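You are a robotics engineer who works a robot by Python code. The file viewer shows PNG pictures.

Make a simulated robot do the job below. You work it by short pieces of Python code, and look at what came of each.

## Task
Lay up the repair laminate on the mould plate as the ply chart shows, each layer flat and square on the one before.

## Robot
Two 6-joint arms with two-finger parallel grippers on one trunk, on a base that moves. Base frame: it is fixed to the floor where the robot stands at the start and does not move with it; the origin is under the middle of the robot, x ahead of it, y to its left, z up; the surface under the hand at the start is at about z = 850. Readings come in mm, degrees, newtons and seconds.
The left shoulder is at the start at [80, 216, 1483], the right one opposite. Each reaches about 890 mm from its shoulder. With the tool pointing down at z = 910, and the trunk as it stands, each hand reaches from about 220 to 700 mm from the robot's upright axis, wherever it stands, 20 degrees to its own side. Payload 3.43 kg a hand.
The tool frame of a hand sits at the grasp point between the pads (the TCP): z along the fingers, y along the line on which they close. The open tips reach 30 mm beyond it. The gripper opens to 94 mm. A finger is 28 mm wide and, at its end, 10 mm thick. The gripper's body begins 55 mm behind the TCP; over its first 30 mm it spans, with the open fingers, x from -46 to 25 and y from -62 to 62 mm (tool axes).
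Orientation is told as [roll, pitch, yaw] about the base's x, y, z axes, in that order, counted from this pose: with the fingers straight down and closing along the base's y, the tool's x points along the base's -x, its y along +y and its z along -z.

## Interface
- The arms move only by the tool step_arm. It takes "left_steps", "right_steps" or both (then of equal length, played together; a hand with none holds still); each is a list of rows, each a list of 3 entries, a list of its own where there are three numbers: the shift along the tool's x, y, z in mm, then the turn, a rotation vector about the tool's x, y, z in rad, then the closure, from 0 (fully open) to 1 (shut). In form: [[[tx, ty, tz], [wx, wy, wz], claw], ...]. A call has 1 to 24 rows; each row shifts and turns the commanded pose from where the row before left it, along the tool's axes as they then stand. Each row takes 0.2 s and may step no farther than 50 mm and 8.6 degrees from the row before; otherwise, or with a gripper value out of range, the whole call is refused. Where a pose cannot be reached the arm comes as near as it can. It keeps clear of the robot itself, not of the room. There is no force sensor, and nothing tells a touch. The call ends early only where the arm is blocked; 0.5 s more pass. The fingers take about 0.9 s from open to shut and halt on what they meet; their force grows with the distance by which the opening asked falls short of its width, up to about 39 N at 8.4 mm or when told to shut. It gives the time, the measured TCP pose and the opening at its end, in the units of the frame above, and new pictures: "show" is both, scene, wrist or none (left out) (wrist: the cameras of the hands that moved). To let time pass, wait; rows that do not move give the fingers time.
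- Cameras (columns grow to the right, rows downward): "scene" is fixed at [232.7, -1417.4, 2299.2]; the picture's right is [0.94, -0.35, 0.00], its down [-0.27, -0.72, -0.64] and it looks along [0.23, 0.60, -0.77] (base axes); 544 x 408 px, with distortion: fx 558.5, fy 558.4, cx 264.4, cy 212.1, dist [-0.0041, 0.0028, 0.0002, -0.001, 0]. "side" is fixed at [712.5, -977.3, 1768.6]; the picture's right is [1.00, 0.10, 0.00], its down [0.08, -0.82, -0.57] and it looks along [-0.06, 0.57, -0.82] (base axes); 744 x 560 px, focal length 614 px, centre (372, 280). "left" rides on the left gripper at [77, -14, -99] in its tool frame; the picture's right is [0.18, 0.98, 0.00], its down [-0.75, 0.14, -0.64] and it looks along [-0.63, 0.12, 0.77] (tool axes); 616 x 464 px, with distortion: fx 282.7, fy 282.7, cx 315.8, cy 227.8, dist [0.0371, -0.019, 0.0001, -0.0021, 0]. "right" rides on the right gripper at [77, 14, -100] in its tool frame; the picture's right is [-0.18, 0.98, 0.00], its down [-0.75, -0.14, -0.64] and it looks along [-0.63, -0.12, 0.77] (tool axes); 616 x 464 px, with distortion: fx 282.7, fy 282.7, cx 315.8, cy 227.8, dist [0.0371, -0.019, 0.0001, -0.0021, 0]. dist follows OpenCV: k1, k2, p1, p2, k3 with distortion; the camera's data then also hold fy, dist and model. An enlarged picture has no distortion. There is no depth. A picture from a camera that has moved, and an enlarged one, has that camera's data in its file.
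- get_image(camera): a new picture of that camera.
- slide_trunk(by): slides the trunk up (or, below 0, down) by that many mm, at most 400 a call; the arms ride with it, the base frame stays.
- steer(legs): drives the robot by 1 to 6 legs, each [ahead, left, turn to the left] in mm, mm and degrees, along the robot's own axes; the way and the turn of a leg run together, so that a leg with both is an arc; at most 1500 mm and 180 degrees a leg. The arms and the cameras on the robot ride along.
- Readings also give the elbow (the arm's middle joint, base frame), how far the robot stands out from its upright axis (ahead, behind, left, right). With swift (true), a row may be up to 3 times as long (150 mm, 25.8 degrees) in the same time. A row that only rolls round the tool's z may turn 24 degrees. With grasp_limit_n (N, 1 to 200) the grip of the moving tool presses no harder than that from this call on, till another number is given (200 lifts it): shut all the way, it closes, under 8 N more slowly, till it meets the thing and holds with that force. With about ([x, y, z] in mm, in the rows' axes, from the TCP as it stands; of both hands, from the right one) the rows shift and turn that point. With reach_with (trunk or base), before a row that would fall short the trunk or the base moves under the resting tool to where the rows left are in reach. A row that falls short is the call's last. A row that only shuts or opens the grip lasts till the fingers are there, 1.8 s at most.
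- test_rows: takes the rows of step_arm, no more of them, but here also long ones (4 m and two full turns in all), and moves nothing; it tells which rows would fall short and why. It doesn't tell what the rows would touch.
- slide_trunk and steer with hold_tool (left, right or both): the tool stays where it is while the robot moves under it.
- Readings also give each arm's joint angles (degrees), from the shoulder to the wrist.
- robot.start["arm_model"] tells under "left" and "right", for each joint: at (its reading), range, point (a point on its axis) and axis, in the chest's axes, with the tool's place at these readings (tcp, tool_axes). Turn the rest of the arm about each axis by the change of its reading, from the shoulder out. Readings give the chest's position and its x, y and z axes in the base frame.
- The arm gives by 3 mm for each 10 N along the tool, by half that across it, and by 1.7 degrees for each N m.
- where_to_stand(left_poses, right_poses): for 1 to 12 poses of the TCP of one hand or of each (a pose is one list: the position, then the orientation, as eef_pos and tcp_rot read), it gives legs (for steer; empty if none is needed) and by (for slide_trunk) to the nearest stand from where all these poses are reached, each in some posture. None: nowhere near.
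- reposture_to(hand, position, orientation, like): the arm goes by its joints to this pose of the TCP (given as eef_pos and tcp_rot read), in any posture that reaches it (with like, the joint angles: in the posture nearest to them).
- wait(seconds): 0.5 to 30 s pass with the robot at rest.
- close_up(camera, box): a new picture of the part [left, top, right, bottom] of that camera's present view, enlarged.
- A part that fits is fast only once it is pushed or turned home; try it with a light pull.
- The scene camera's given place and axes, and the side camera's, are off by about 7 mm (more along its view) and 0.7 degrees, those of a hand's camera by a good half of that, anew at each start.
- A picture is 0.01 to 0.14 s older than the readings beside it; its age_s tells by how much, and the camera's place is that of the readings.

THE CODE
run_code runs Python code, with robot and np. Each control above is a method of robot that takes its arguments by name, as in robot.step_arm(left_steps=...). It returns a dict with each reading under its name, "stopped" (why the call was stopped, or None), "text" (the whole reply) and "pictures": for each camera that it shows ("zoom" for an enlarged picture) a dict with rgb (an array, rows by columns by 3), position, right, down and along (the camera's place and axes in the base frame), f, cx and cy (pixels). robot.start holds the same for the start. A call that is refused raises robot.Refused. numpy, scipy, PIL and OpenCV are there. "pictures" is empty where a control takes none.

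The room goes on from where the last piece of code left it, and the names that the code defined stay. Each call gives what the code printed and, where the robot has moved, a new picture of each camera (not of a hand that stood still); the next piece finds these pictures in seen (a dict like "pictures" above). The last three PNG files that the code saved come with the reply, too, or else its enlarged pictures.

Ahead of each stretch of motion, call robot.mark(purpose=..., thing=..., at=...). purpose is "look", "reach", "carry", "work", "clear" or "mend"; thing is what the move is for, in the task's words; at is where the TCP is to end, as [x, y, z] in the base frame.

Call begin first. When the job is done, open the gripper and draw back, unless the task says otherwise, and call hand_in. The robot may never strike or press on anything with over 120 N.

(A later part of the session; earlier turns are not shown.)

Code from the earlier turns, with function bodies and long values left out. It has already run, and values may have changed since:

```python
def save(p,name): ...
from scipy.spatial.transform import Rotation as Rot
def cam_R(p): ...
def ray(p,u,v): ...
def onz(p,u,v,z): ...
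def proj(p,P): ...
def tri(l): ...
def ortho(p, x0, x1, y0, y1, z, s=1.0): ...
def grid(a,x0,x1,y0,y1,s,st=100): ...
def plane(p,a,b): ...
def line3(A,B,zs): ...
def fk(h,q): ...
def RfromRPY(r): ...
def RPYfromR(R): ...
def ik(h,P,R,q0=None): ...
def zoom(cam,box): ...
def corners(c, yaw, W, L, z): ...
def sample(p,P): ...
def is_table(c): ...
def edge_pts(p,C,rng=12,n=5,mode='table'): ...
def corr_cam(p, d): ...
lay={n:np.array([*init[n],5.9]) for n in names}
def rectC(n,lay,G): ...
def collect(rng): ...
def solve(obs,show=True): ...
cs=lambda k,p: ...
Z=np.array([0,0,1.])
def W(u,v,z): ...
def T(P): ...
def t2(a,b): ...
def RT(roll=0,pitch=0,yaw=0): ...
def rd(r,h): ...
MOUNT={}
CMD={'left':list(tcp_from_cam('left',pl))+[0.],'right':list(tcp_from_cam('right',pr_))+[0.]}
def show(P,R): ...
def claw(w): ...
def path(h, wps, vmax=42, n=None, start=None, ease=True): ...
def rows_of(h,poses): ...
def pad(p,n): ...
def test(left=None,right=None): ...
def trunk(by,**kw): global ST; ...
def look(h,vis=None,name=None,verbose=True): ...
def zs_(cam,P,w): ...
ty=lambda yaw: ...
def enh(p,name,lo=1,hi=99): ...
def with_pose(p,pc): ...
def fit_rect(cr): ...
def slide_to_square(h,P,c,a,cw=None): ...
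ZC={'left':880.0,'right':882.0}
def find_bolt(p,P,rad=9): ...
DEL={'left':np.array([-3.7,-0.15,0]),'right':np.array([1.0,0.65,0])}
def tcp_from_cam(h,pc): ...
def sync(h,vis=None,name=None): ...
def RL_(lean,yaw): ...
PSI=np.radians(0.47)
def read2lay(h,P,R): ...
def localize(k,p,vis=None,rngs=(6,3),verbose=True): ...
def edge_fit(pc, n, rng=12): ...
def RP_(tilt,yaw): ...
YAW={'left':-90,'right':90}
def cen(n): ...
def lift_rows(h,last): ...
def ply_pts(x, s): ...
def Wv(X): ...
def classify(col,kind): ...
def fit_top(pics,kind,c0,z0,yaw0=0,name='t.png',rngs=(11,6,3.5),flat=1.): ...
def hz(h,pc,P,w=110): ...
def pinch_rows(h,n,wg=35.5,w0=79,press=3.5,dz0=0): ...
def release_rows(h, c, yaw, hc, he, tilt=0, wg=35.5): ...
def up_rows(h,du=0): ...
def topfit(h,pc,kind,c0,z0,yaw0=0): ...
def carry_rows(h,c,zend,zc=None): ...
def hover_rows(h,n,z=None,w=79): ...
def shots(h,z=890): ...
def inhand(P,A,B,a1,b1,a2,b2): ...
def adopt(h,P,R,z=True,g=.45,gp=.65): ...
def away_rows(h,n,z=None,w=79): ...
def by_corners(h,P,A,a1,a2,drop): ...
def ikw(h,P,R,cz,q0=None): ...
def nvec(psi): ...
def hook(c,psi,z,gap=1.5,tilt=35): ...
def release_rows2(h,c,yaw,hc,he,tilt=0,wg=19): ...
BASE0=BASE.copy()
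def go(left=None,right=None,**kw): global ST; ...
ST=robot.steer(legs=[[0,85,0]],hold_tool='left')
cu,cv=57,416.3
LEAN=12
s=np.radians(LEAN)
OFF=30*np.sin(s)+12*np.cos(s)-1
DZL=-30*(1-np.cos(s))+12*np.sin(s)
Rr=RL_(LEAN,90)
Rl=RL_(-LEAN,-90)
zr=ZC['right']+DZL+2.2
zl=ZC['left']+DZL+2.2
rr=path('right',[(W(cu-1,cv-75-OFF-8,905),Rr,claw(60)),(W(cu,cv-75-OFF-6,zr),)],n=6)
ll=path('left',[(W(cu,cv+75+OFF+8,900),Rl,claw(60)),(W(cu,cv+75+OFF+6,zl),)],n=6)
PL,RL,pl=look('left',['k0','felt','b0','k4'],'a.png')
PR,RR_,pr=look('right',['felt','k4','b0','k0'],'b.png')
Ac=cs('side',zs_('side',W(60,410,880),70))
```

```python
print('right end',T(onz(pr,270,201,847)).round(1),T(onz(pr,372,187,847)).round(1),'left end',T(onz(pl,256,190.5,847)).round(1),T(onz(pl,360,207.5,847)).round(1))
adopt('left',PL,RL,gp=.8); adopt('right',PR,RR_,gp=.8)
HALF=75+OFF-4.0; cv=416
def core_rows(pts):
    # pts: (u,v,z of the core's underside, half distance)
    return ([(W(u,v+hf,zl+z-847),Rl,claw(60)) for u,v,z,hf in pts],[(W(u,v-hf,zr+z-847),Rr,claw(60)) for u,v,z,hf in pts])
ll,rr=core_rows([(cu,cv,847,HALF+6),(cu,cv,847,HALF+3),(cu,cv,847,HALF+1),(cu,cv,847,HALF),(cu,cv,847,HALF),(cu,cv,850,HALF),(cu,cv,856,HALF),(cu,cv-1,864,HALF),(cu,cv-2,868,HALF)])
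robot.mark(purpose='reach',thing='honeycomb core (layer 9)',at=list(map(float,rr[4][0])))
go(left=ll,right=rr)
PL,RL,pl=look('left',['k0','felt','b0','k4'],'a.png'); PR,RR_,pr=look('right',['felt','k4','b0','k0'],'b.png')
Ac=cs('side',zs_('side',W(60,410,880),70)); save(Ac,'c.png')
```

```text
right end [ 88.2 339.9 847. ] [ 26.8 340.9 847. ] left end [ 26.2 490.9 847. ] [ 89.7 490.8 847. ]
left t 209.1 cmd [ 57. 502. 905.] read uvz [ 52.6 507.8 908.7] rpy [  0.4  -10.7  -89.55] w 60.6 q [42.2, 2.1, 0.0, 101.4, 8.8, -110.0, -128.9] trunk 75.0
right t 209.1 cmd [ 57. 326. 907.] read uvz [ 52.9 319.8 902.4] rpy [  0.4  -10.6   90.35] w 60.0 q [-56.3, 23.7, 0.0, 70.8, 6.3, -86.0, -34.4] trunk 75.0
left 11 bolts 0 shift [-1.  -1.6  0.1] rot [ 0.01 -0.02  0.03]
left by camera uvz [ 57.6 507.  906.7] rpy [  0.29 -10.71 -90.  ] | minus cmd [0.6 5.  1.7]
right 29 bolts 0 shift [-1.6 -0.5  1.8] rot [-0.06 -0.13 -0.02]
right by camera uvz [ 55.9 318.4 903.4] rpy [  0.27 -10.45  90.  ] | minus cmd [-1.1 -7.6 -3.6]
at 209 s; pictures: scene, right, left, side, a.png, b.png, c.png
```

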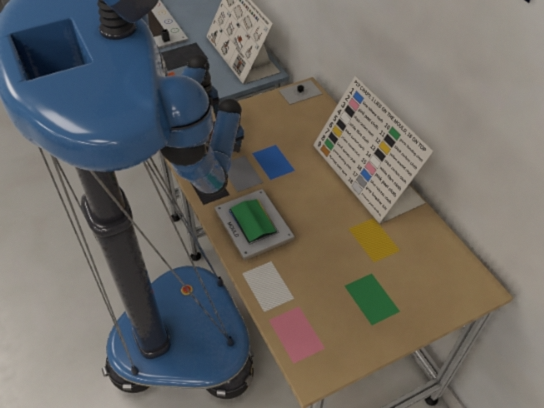

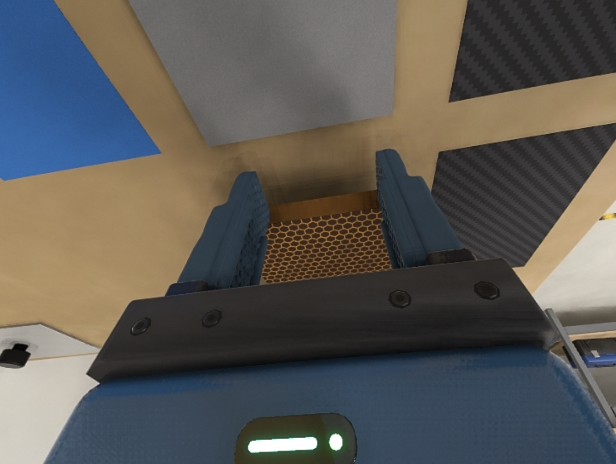

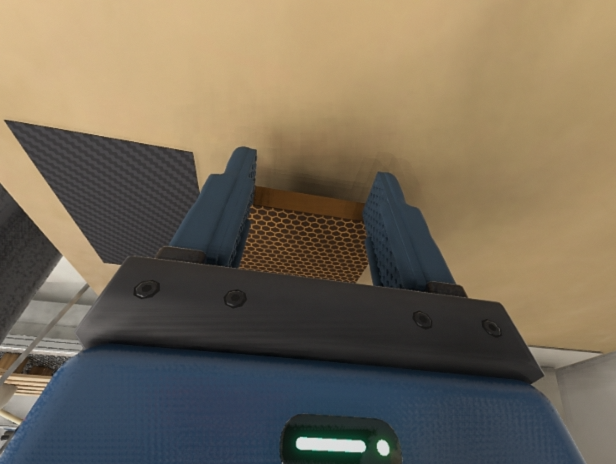

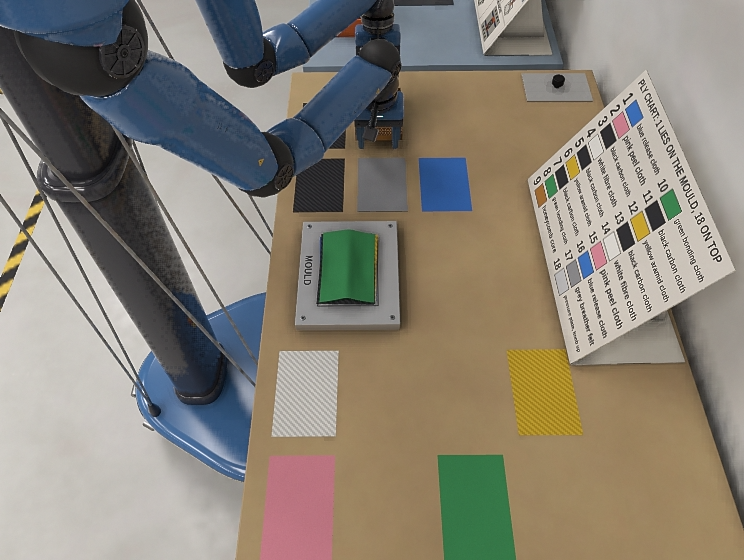

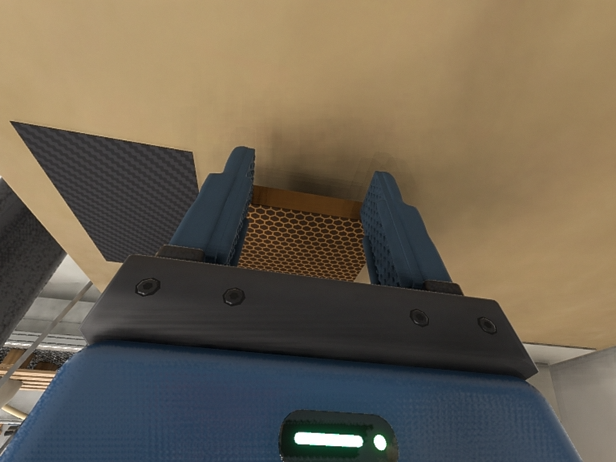

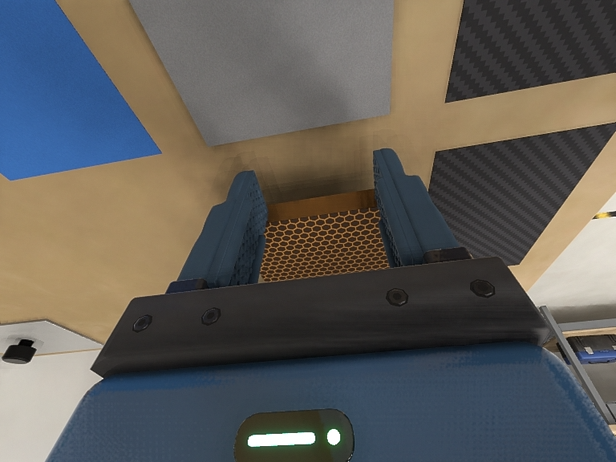

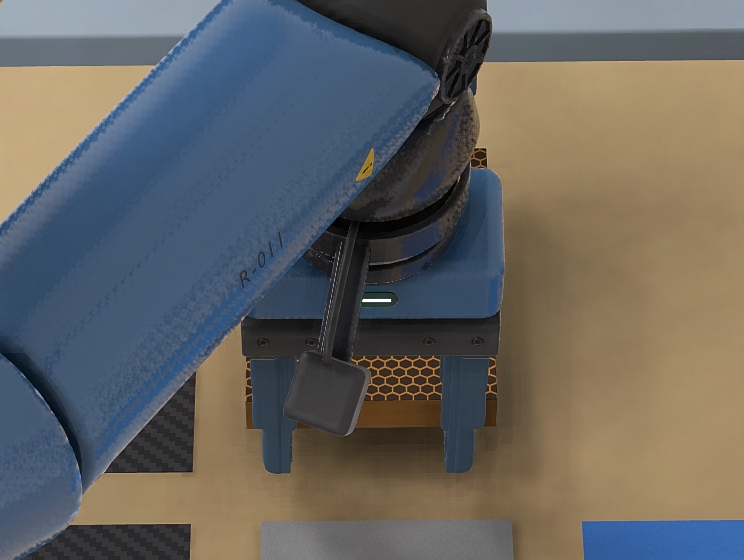

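```python
pp=path('right',[(W(52,370,892),),(W(30,220,907),),(W(5,40,907),),(W(0,0,899),)],start=(W(cu,cv-2,868),Rr,claw(60)),vmax=26)
ll,rr=core_rows([(*T(p[0]),HALF+.5) for p in pp]); print(len(ll))
robot.mark(purpose='carry',thing='honeycomb core (layer 9)',at=list(map(float,W(0,-HALF,zr+28))))
go(left=ll,right=rr)
PL,RL,pl=look('left',['mould','felt','b0','k4'],'a.png'); PR,RR_,pr=look('right',['mould','w0'],'b.png')
Ac=cs('side',zs_('side',W(0,0,890),80)); save(Ac,'c.png')
```

```text
19
left t 213.4 cmd [ -0.   88.5 936. ] read uvz [ -4.5  97.  937.7] rpy [ -0.1  -10.1  -89.55] w 60.6 q [-37.2, -11.7, 0.0, 120.5, 8.3, -102.5, -49.8] trunk 75.0
right t 213.4 cmd [  0.  -88.5 938. ] read uvz [ -2.7 -91.  937.1] rpy [  0.3  -10.6   90.45] w 60.0 q [-0.9, -20.2, 0.0, 127.4, 11.1, -107.0, -86.5] trunk 75.0
left 18 bolts 2 shift [-0.9 -1.1 -0.4] rot [-0.13 -0.02 -0.15]
left by camera uvz [ -2.1  95.8 934.8] rpy [ -0.12 -10.24 -90.05] | minus cmd [-2.1  7.4 -1.2]
right 13 bolts 2 shift [-0.5  0.4 -0.3] rot [ 0.   -0.05 -0.18]
right by camera uvz [ -1.6 -92.5 937.8] rpy [  0.16 -10.5   89.84] | minus cmd [-1.6 -4.  -0.2]
at 213 s; pictures: scene, right, left, side, a.png, b.png, c.png
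```

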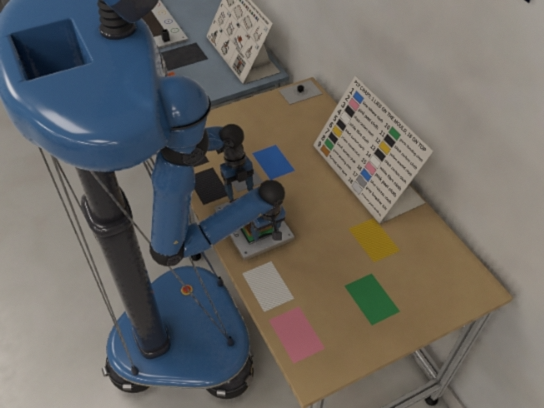

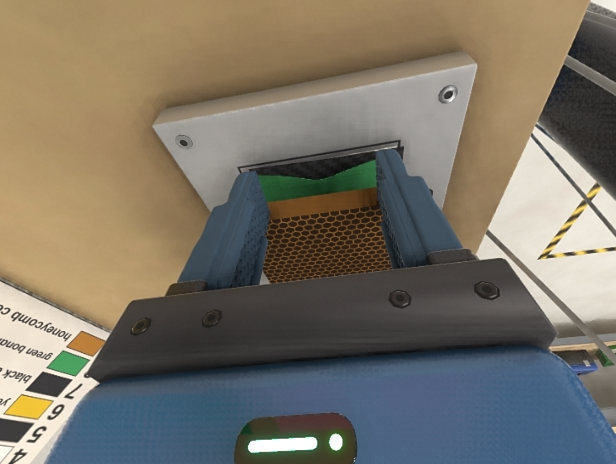

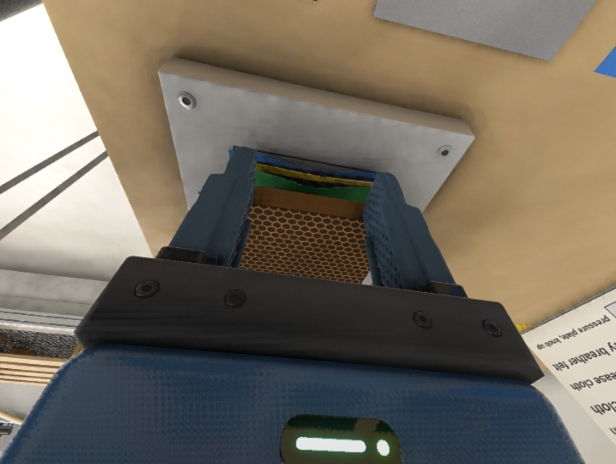

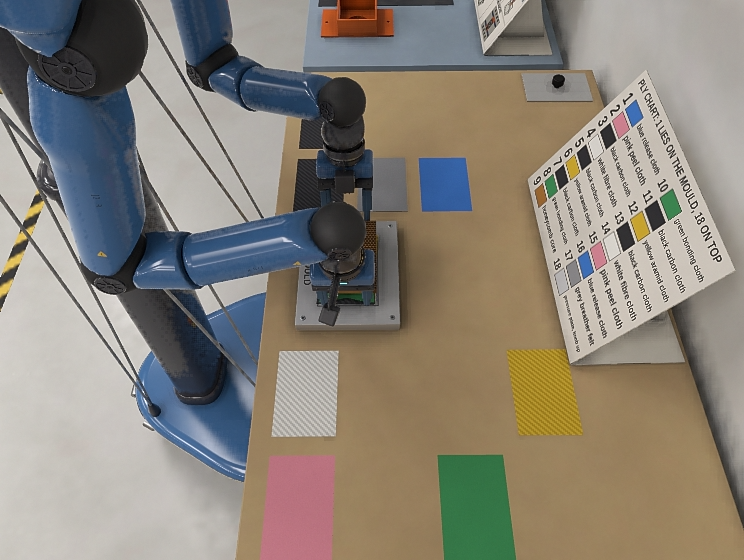

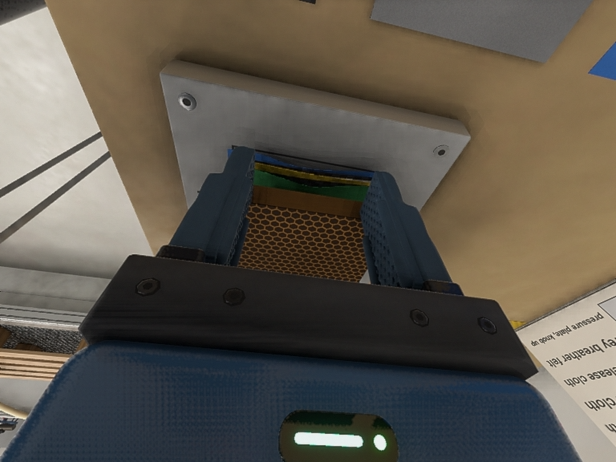

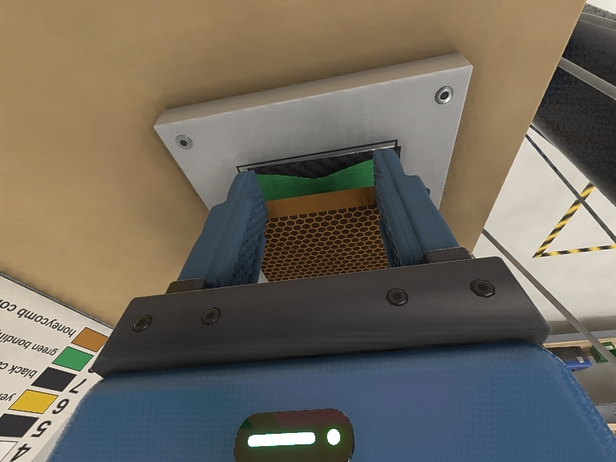

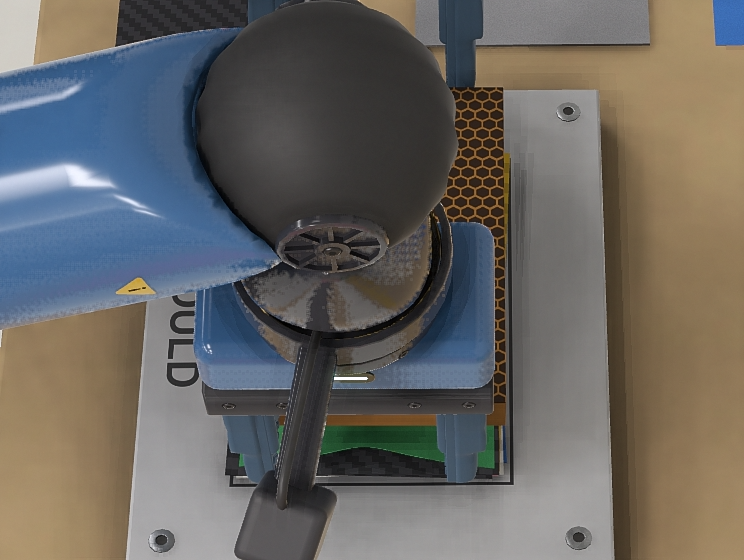

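```python
for z in (911,914): print(z,T(onz(Ac,503,87,z)).round(1),T(onz(Ac,507,415,z)).round(1))
print(T(tri([(Ac,507,426),(pr,268,203.5)])) if False else '')
for z in (897,899): print('right cam bottom edge',T(onz(pr,270,203,z)).round(1),T(onz(pr,372,188,z)).round(1),'left cam',T(onz(pl,256,185.5,z)).round(1),T(onz(pl,360,202.5,z)).round(1))
for z in (912,914): print('top edge',T(onz(pr,270,220,z)).round(1),T(onz(pr,375,207,z)).round(1),'left cam',T(onz(pl,250,205,z)).round(1),T(onz(pl,360,221,z)).round(1))
save(hz('left',pl,W(0,75,885),70),'a.png'); save(hz('right',pr,W(0,-75,885),70),'b.png'); Bc=cs('scene',zs_('scene',W(0,0,890),45)); save(Bc,'c.png')
```

```text
911 [ 50.3  78.9 911. ] [ 50.8 -76.1 911. ]
914 [ 50.3  76.4 914. ] [ 50.8 -78.1 914. ]

right cam bottom edge [ 30.3 -69.  897. ] [-32.2 -68.5 897. ] left cam [-32.9  75.2 897. ] [ 30.1  75.3 897. ]
right cam bottom edge [ 29.6 -70.9 899. ] [-31.9 -70.4 899. ] left cam [-32.6  77.1 899. ] [ 29.3  77.2 899. ]
top edge [ 29.  -69.8 912. ] [-31.4 -68.  912. ] left cam [-33.7  74.1 912. ] [ 29.   75.1 912. ]
top edge [ 28.2 -72.  914. ] [-31.  -70.1 914. ] left cam [-33.4  76.3 914. ] [ 28.2  77.2 914. ]
at 213 s; pictures: a.png, b.png, c.png
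```

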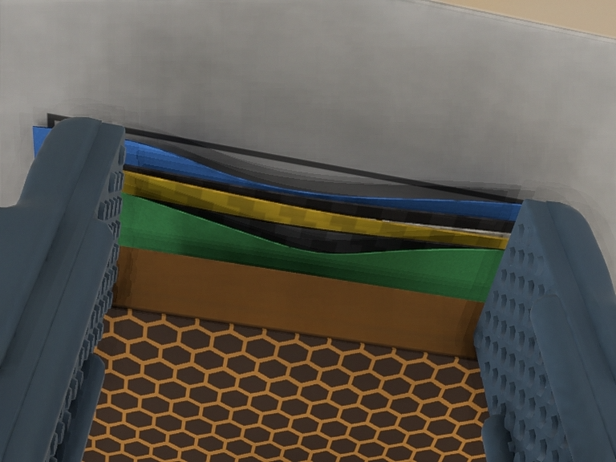

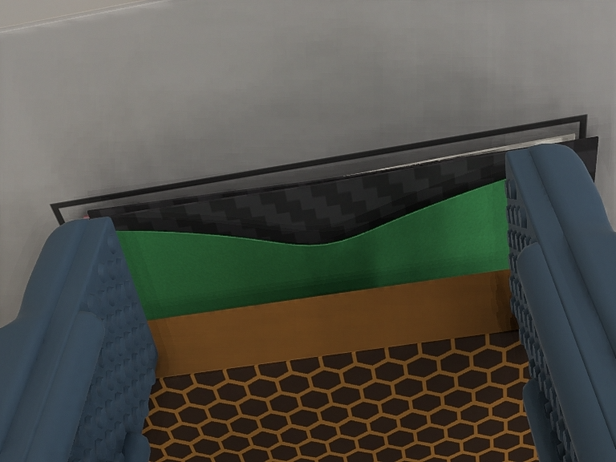

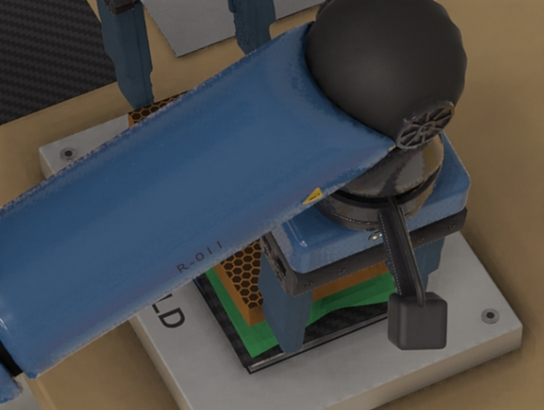

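```python
ll,rr=core_rows([(-.7,-1.5,894,HALF+.5),(-1,-2,888,HALF+.5),(-1,-2,882,HALF+.5),(-1,-2,877,HALF+.5),(-1,-2,874,HALF+.5),(-1,-2,872.5,HALF+.5)])
robot.mark(purpose='carry',thing='honeycomb core (layer 9)',at=list(map(float,rr[-1][0])))
go(left=ll,right=rr)
PL,RL,pl=look('left',['mould','felt','b0','k4']); PR,RR_,pr=look('right',['mould','w0'])
Ac=cs('side',zs_('side',W(0,0,880),80)); save(Ac,'c.png')
save(hz('left',pl,W(0,75,875),80),'a.png'); save(hz('right',pr,W(0,-75,875),80),'b.png')
```

```text
left t 214.8 cmd [ -1.   86.5 909.5] read uvz [ -6.   93.2 910.3] rpy [ -0.2  -10.3  -89.65] w 60.6 q [-37.8, -12.2, 0.0, 116.1, 8.2, -97.5, -49.9] trunk 75.0
right t 214.8 cmd [ -1.  -90.5 911.5] read uvz [ -1.  -94.2 910.4] rpy [  0.3  -10.5   90.45] w 60.0 q [-0.1, -20.9, 0.0, 123.2, 10.7, -102.3, -88.2] trunk 75.0
left 18 bolts 2 shift [ 0.5 -1.7 -0.1] rot [-0.15 -0.06 -0.07]
left by camera uvz [ -2.7  92.3 908.1] rpy [ -0.17 -10.39 -90.07] | minus cmd [-1.7  5.8 -1.4]
right 13 bolts 2 shift [ 0.  -0.3 -0.1] rot [ 0.04  0.03 -0.13]
right by camera uvz [ -1.9 -95.9 911.5] rpy [  0.11 -10.47  89.79] | minus cmd [-0.9 -5.5 -0. ]
at 215 s; pictures: scene, right, left, side, c.png, a.png, b.png
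```

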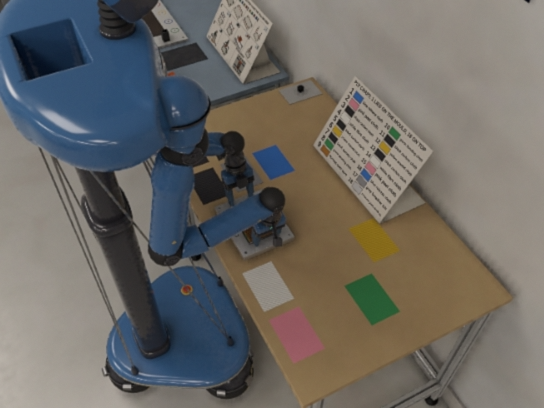

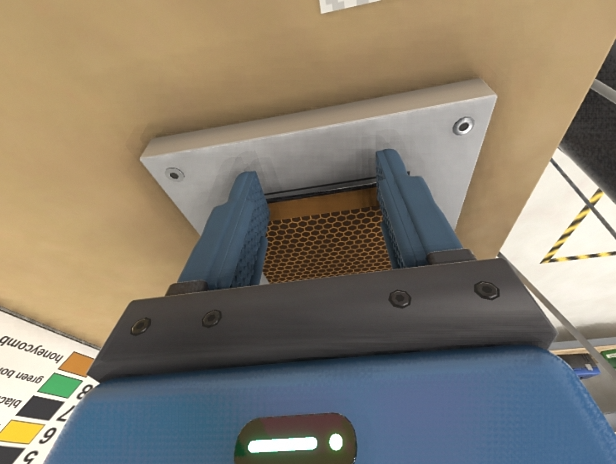

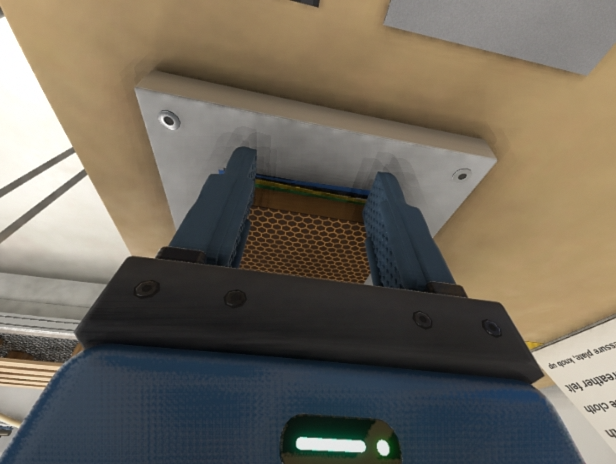

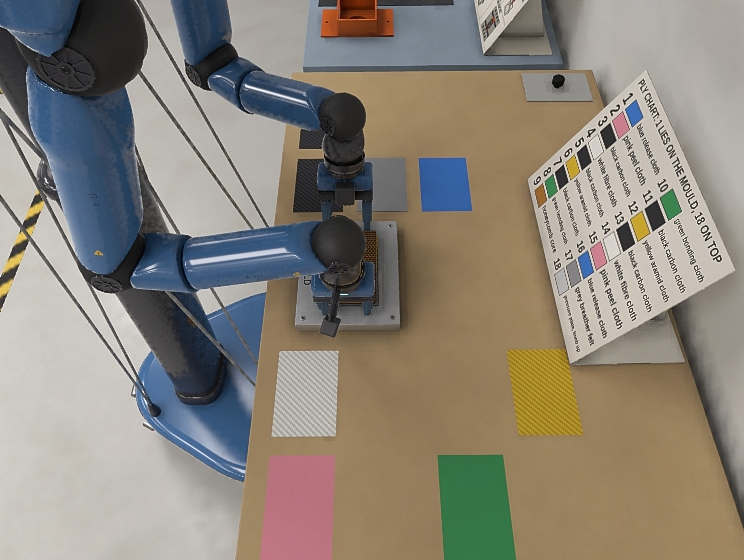

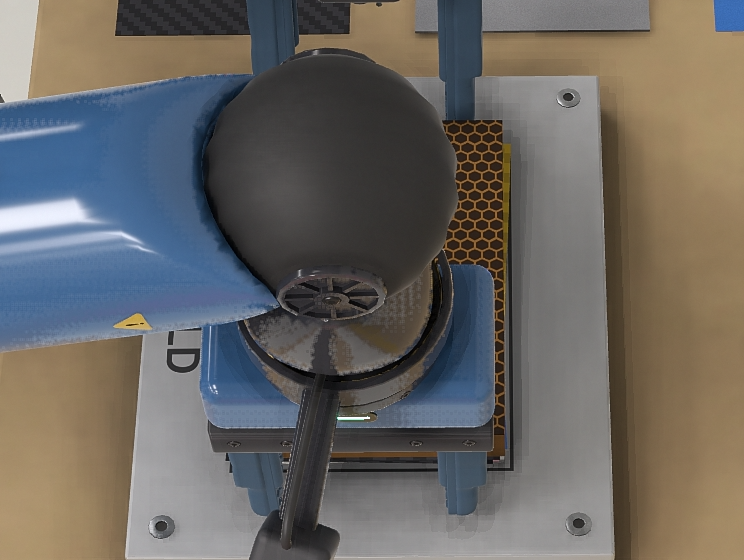

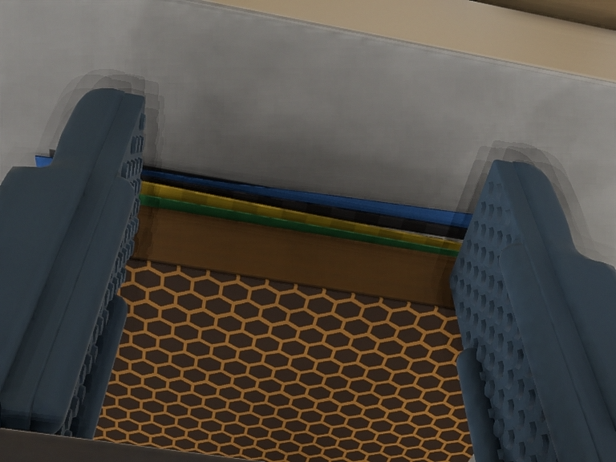

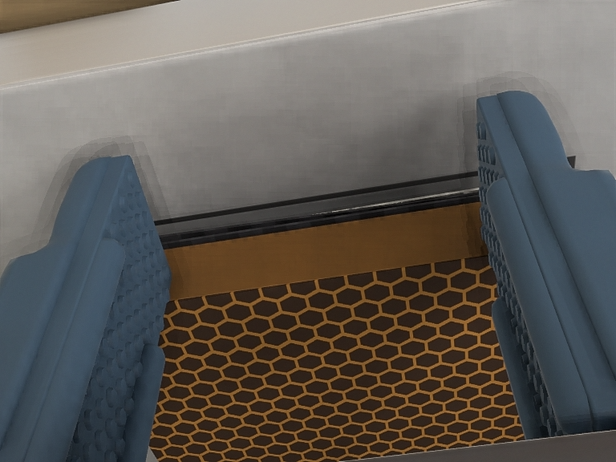

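```python
for z in (887,889): print(z,T(onz(Ac,502,120,z)).round(1),T(onz(Ac,504,435,z)).round(1))
ll,rr=core_rows([(-1,-1.5,873,HALF+3),(-1,-1.5,873.5,HALF+6),(-1,-1.5,874,HALF+10),(-1,-1.5,876,HALF+17)])
rr=rr+path('right',[(W(20,-150,930),RL_(7,90),claw(66)),(W(160,-370,935),RT(0,0,90),claw(77)),(W(*cen('g0'),ZC['right']+24),)],start=rr[-1],vmax=45)
ll=ll+path('left',[(W(-12,135,925),RL_(-7,-90),claw(68)),(W(-55,210,925),RT(0,0,-90),claw(79)),(W(*cen('k4'),ZC['left']+24),)],start=ll[-1],vmax=35)
robot.mark(purpose='clear',thing='honeycomb core (layer 9)',at=list(map(float,rr[3][0])))
go(left=ll[:4],right=rr[:4])
robot.mark(purpose='reach',thing='green bonding cloth (ply 10)',at=list(map(float,rr[-1][0])))
go(left=ll[4:],right=rr[4:])
PL,RL,pl=look('left',['k4','felt','k0','mould']); PR,RR_,pr=look('right',['g0','y1'],'a.png')
Ac=cs('side',zs_('side',W(0,0,880),70)); save(Ac,'b.png'); Bc=cs('scene',zs_('scene',W(0,0,880),45)); save(Bc,'c.png')
```

```text
887 [ 49.8  74.8 887. ] [ 49.6 -75.1 887. ]
889 [ 49.8  73.2 889. ] [ 49.6 -76.4 889. ]
left t 216.2 cmd [ -1.  103.5 913. ] read uvz [ -4.5 102.7 914.9] rpy [  0.3  -12.2  -89.55] w 60.6 q [-35.3, -13.7, 0.0, 118.1, 9.9, -96.8, -52.3] trunk 75.0
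right t 216.2 cmd [  -1.  -106.5  915. ] read uvz [  -1.  -104.1  914. ] rpy [  0.2  -12.2   90.35] w 60.0 q [4.0, -20.7, 0.0, 123.4, 12.5, -103.6, -91.9] trunk 75.0
left t 219.5 cmd [-65.  229.8 904. ] read uvz [-67.3 229.6 905.7] rpy [  0.1   -0.2  -89.65] w 78.2 q [-24.2, -30.2, 0.0, 128.4, 0.1, -98.0, -65.2] trunk 75.0
right t 219.5 cmd [ 191.1 -410.5  906. ] read uvz [ 191.6 -404.9  904.3] rpy [ 0.1  -0.1  90.55] w 77.2 q [33.2, 23.5, 0.0, 72.1, 0.1, -95.7, -124.0] trunk 75.0
left 23 bolts 0 shift [ 0.3 -2.4 -0.1] rot [ 0.06 -0.3  -0.17]
left by camera uvz [-65.  229.4 903.9] rpy [  0.32  -0.17 -90.18] | minus cmd [-0.  -0.4 -0.1]
right 17 bolts 1 shift [-0.9 -0.3  1.2] rot [-0.16 -0.16  0.08]
right by camera uvz [ 189.3 -407.9  905.8] rpy [-0.08 -0.05 90.19] | minus cmd [-1.9  2.6 -0.2]
at 220 s; pictures: scene, right, left, side, a.png, b.png, c.png
```

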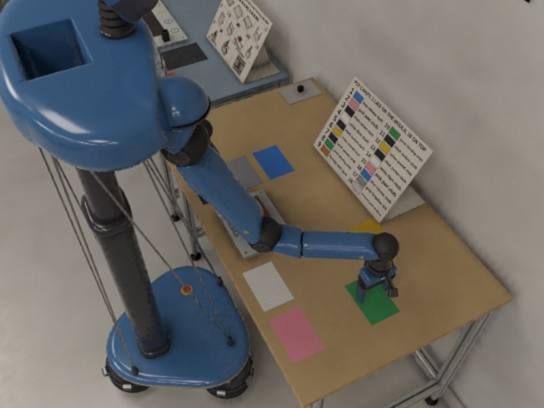

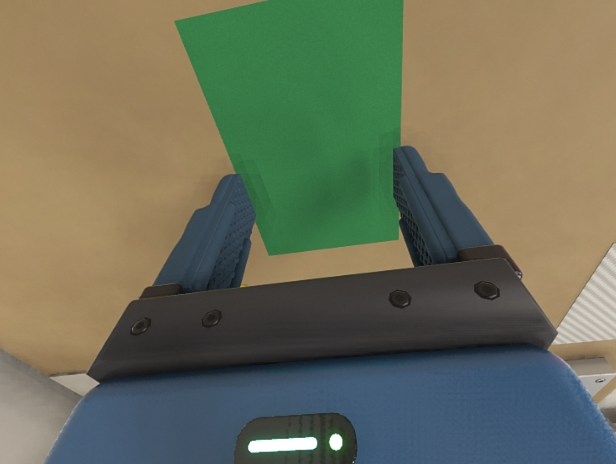

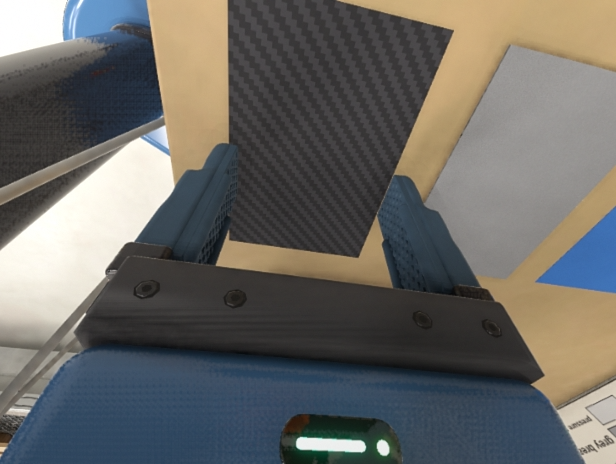

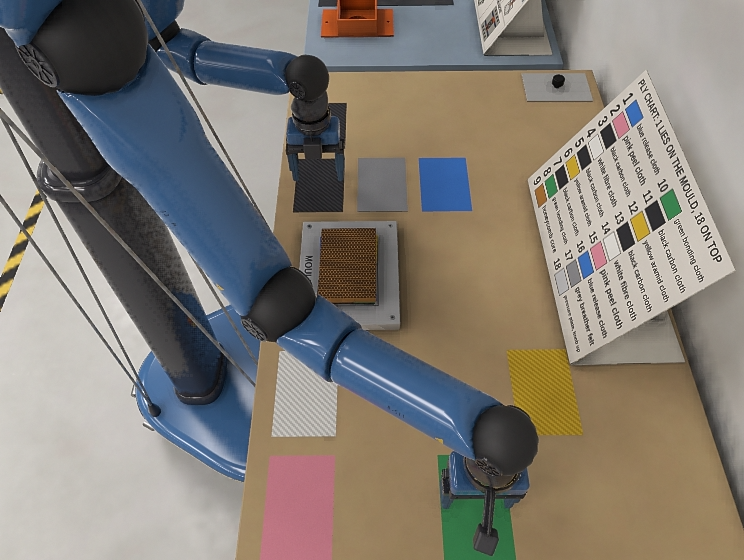

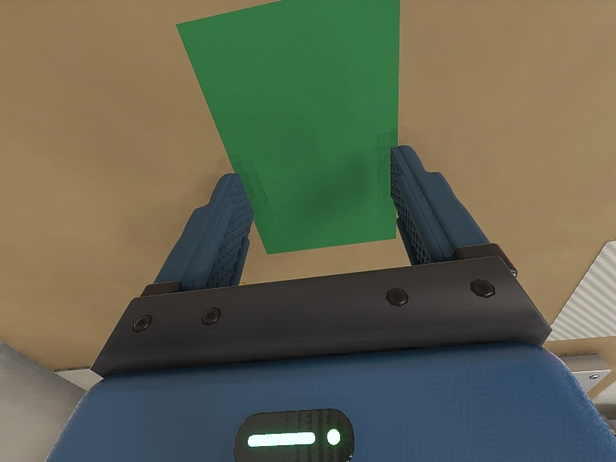

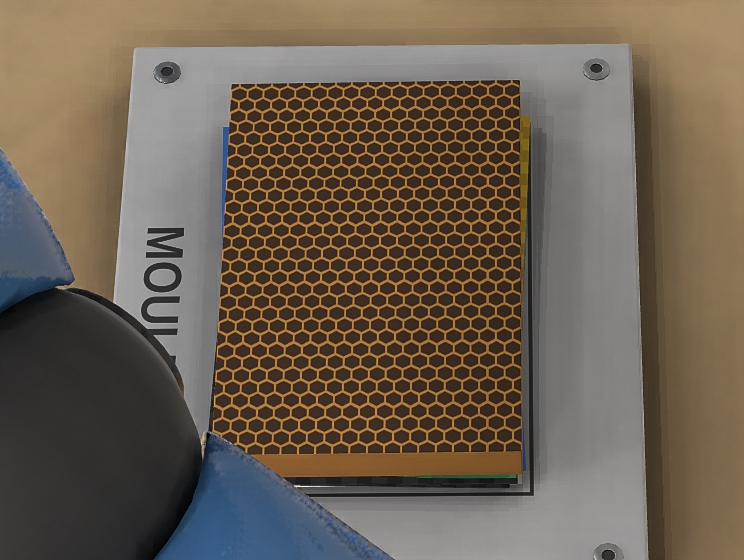

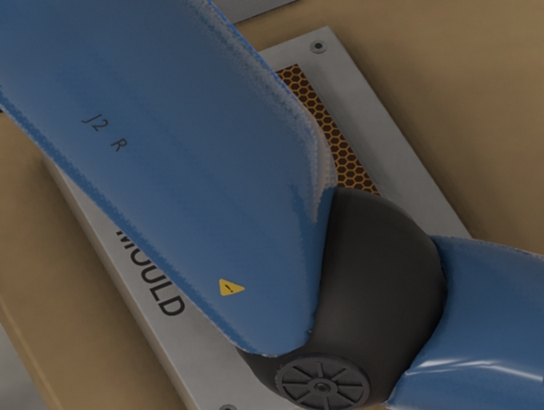

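```python
for z in (888,890,892,894): print(z,[T(onz(Ac,*p,z)).round(1) for p in ((232,84),(519.5,80.5),(521,451))])
print('bottom',[T(onz(Ac,520,474,z)).round(1) for z in (872,874,876)])
print(T(tri([(Ac,519.5,80.5),(Bc,298,64)])).round(1))
```

```text
888 [array([-51.2,  79.7, 888. ]), array([ 49.4,  80.3, 888. ]), array([ 49.1, -74.4, 888. ])]
890 [array([-51.,  78., 890.]), array([ 49.4,  78.7, 890. ]), array([ 49.1, -75.7, 890. ])]
892 [array([-50.8,  76.4, 892. ]), array([ 49.4,  77. , 892. ]), array([ 49.1, -77. , 892. ])]
894 [array([-50.6,  74.7, 894. ]), array([ 49.4,  75.4, 894. ]), array([ 49.1, -78.3, 894. ])]
bottom [array([ 48.7, -73. , 872. ]), array([ 48.7, -74.3, 874. ]), array([ 48.7, -75.5, 876. ])]
[ 49.4  71.  899.2]
at 220 s; pictures: none, as the robot has not moved
```

```python
adopt('right',PR,RR_,gp=.8); adopt('left',PL,RL,gp=.8)
def pinch_plain(h,n,wg=21,w0=77,press=3.5,dz0=0):
    c=cen(n); Ry=RT(0,0,YAW[h]+lay[n][2]-5.85); zc=ZC[h]+dz0
    return [(W(*c,zc+dz),Ry,claw(w)) for dz,w in ((11,w0),(3,w0),(-2,w0),(-press,w0),(-press+.1,w0-11),(-press+.3,w0-24),(-press+.5,w0-37),(-press+.6,wg+7),(-press+.6,wg+1),(-press+.6,wg))]
h='right'
rows=pinch_plain(h,'g0'); robot.mark(purpose='reach',thing='green bonding cloth (ply 10)',at=list(map(float,rows[-1][0])))
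go(right=rows)
P,R,pc=look('right',['y1'],'a.png') if False else (None,None,None)
save(zoom('right',[0,0,616,464]),'a.png')
c=cen('g0'); A=cs('side',zs_('side',W(*c,870),75)); save(A,'b.png'); B=cs('scene',zs_('scene',W(*c,870),48)); save(B,'c.png')
rows=carry_rows('right',(0,0),951,964); test(right=rows[:24]); print(len(rows))
```

```text
right t 223.6 cmd [ 191.1 -410.5  879.1] read uvz [ 194.4 -408.5  881. ] rpy [-0.1   0.1  90.05] w 18.9 q [33.3, 24.7, 0.0, 65.8, 0.0, -90.4, -123.7] trunk 75.0
every row is in reach
18
at 224 s; pictures: scene, right, side, a.png, b.png, c.png
```

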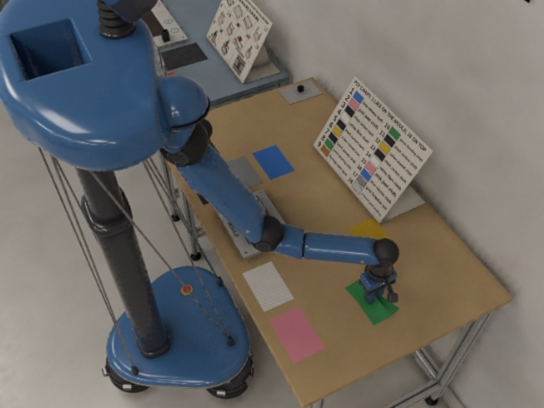

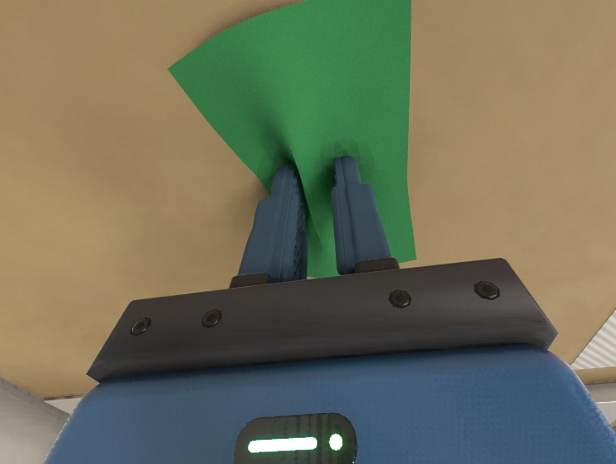

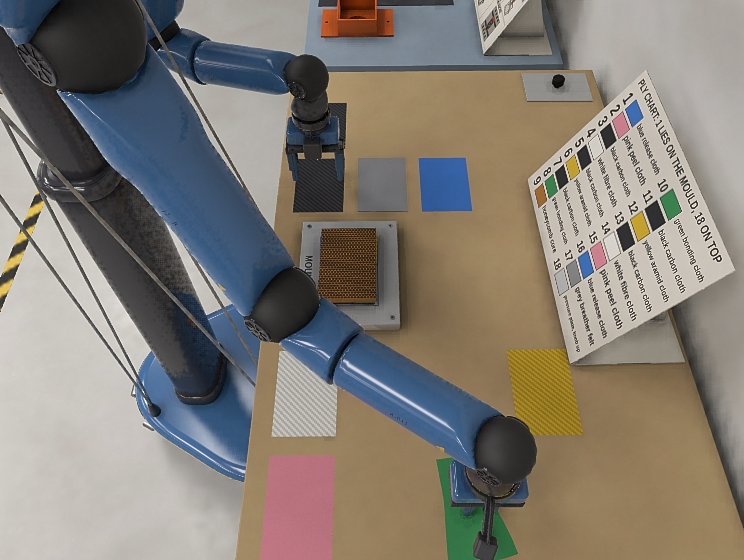

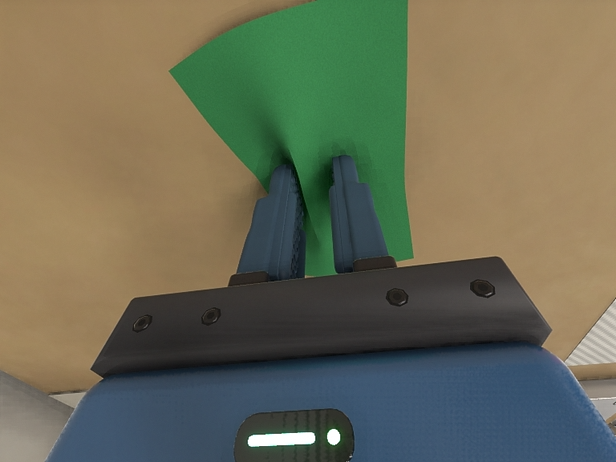

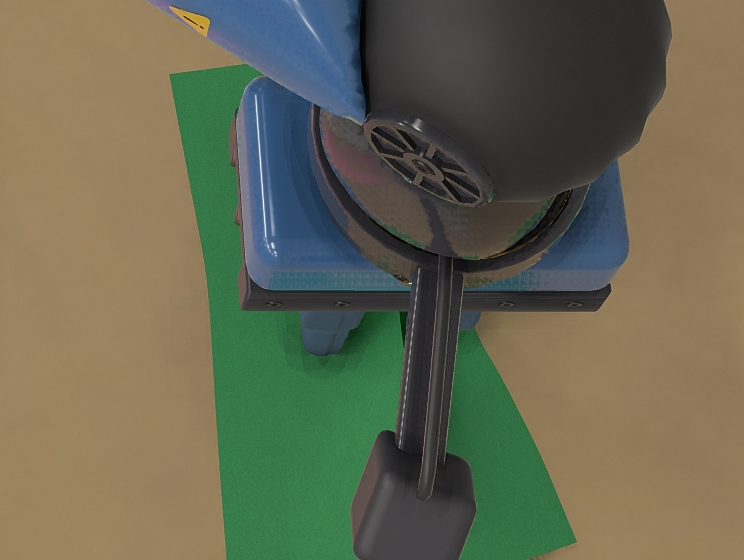

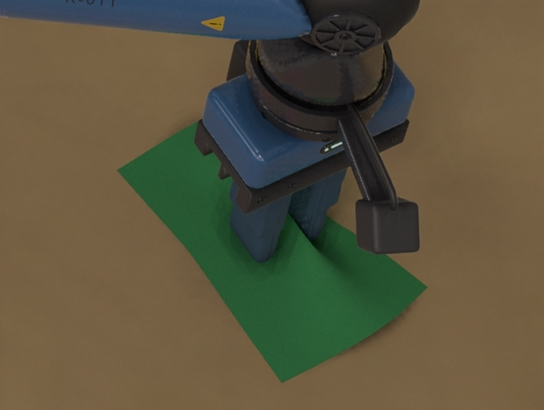

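```python
Q,Ry,_=CMD['right']
rows=[(Q+dz*Z,Ry,claw(w)) for dz,w in ((.3,30),(.5,43),(.6,56),(.7,69),(.8,79),(1,80),(5,80),(14,80),(20,80))]
robot.mark(purpose='mend',thing='green bonding cloth (ply 10)',at=list(map(float,rows[-1][0])))
go(right=rows)
pr=zoom('right',[0,0,616,464]); save(pr,'a.png')
A=cs('side',zs_('side',W(*c,870),75)); save(A,'b.png'); B=cs('scene',zs_('scene',W(*c,870),48)); save(B,'c.png')
```

```text
right t 227.7 cmd [ 191.1 -410.5  899.1] read uvz [ 193.2 -409.   898.7] rpy [ 0.3   0.1  90.55] w 79.6 q [33.2, 24.3, 0.0, 69.5, -0.3, -94.1, -124.0] trunk 75.0
at 228 s; pictures: scene, right, side, a.png, b.png, c.png
```

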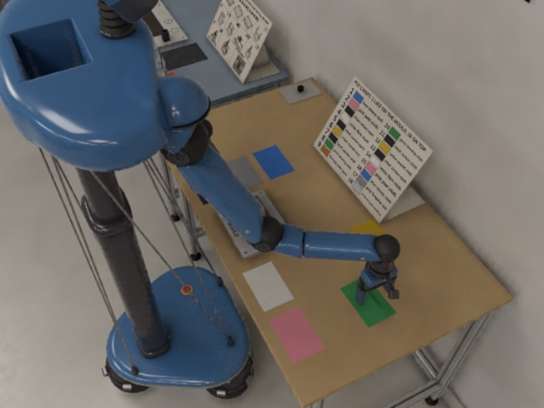

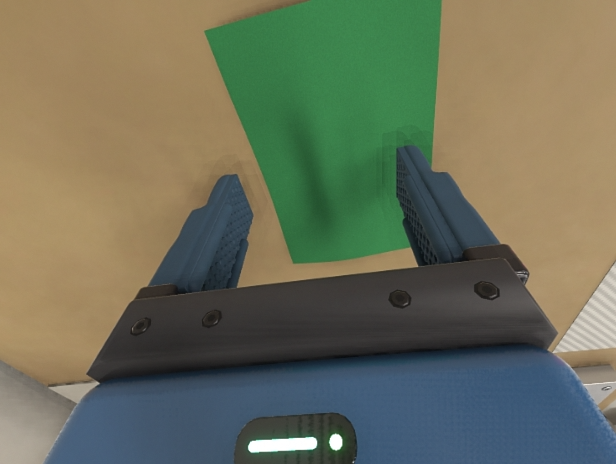

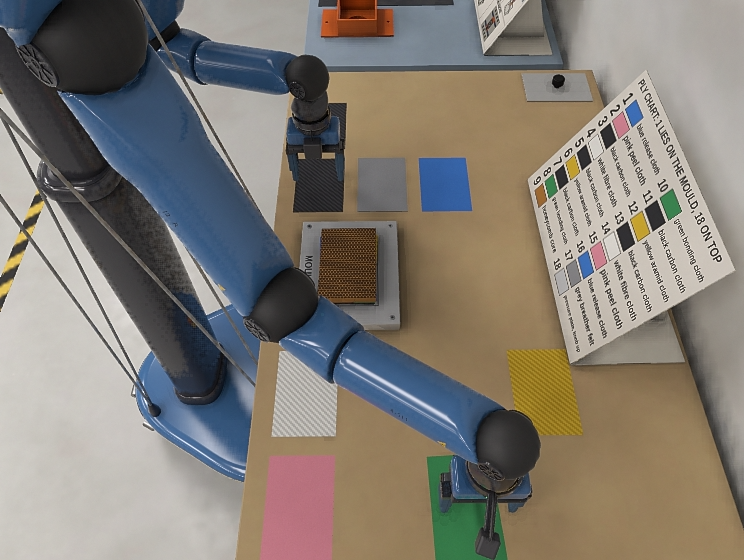

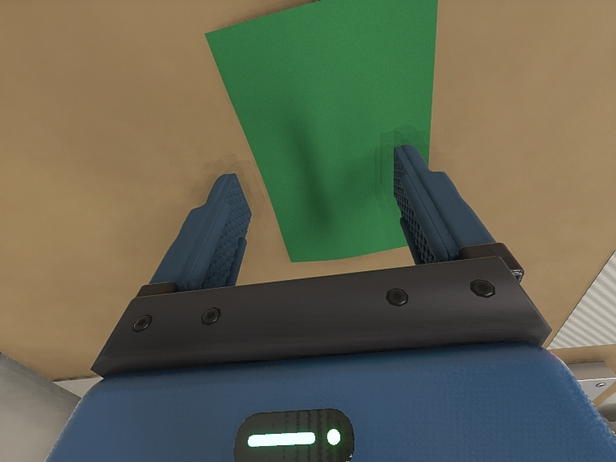

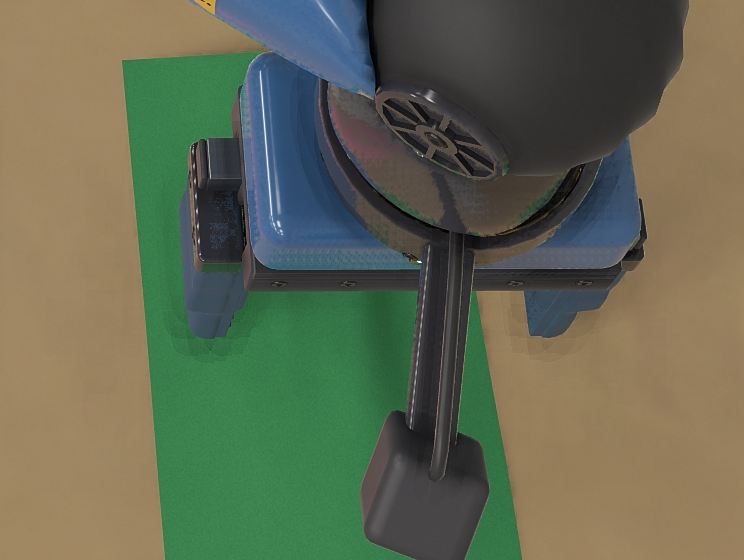

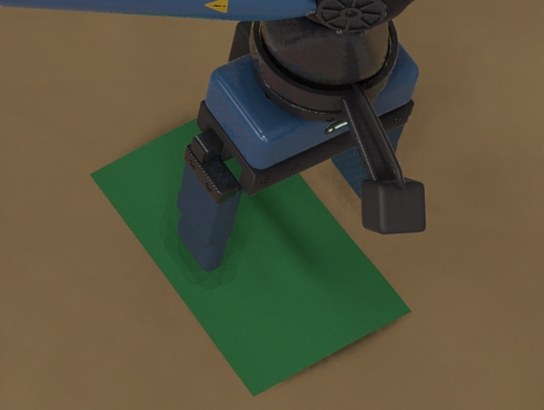

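```python
def cam_at(k,p,Pl):
    t,Rm=MOUNT[k]; Rr=cam_R(p).T@Rm.T; Pr=p['position']-Rr@t
    Rz=Rot.from_euler('z',-PSI).as_matrix(); q=dict(p); q['position']=p['position']+(Pl-Pr-Rr@DEL[k]); return q
Pn=W(190.9,-412,900.2); pc=cam_at('right',pr,Pn); print(show(*tcp_from_cam('right',pc)))
for n,px in (('far-right',(205,33)),('far-left',(291,262)),('far mid',(258,171)),('near mid',(431,135)),('near right',(437,2)),('left edge',(405,246))):
    print(n,T(onz(pc,*px,847.5)).round(1))
print('side: near-left',T(onz(A,122,60,847.5)).round(1),'near mid',T(onz(A,147,335,847.5)).round(1),'near r',T(onz(A,164,558,847.5)).round(1),'far mid',T(onz(A,484,335,847.5)).round(1),'far r',T(onz(A,522,558,847.5)).round(1))
print('scene',[T(onz(B,*p,847.5)).round(1) for p in ((90,174),(254,395),(411,312))])
print('tips (side)',T(onz(A,210,337,866)).round(1),T(onz(A,548,336,866)).round(1))
```

```text
uvz [ 190.5 -409.5  901.3] rpy [ 0.36 -0.18 89.85]
far-right [ 228.2 -482.2  847.5]
far-left [ 224.4 -330.1  847.5]
far mid [ 225.7 -411.6  847.5]
near mid [ 124.6 -415.7  847.5]
near right [ 127.  -474.9  847.5]
left edge [ 136.6 -331.5  847.5]
side: near-left [ 124.5 -338.   847.5] near mid [ 127.5 -419.5  847.5] near r [ 128.8 -479.9  847.5] far mid [ 225.8 -419.9  847.5] far r [ 229.2 -480.3  847.5]
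scene [array([ 124.9, -337.8,  847.5]), array([ 130.3, -487.1,  847.5]), array([ 229. , -484. ,  847.5])]
tips (side) [ 143.9 -424.7  866. ] [ 240.5 -424.9  866. ]
at 228 s; pictures: none, as the robot has not moved
```

```python
CMD['right'][0]=W(190.9,-412,899.8)
lay['g0']=np.r_[W(175.5,-410,0)[:2],5.85+2.0]
h='right'
prow=pinch_plain(h,'g0',w0=78.5)
robot.mark(purpose='reach',thing='green bonding cloth (ply 10)',at=list(map(float,prow[-1][0])))
go(right=[(W(181,-411,897),prow[0][1],claw(79))]+prow[:6])
save(zoom('right',[0,0,616,464]),'a.png'); c=cen('g0')
B=cs('scene',zs_('scene',W(*c,870),48)); save(B,'c.png')
```

```text
right t 229.9 cmd [ 175.5 -410.   878.8] read uvz [ 179.4 -408.4  881.2] rpy [ 0.    0.2  92.35] w 52.6 q [34.2, 22.2, 0.0, 69.7, -0.1, -91.9, -126.8] trunk 75.0
at 230 s; pictures: scene, right, side, a.png, c.png
```

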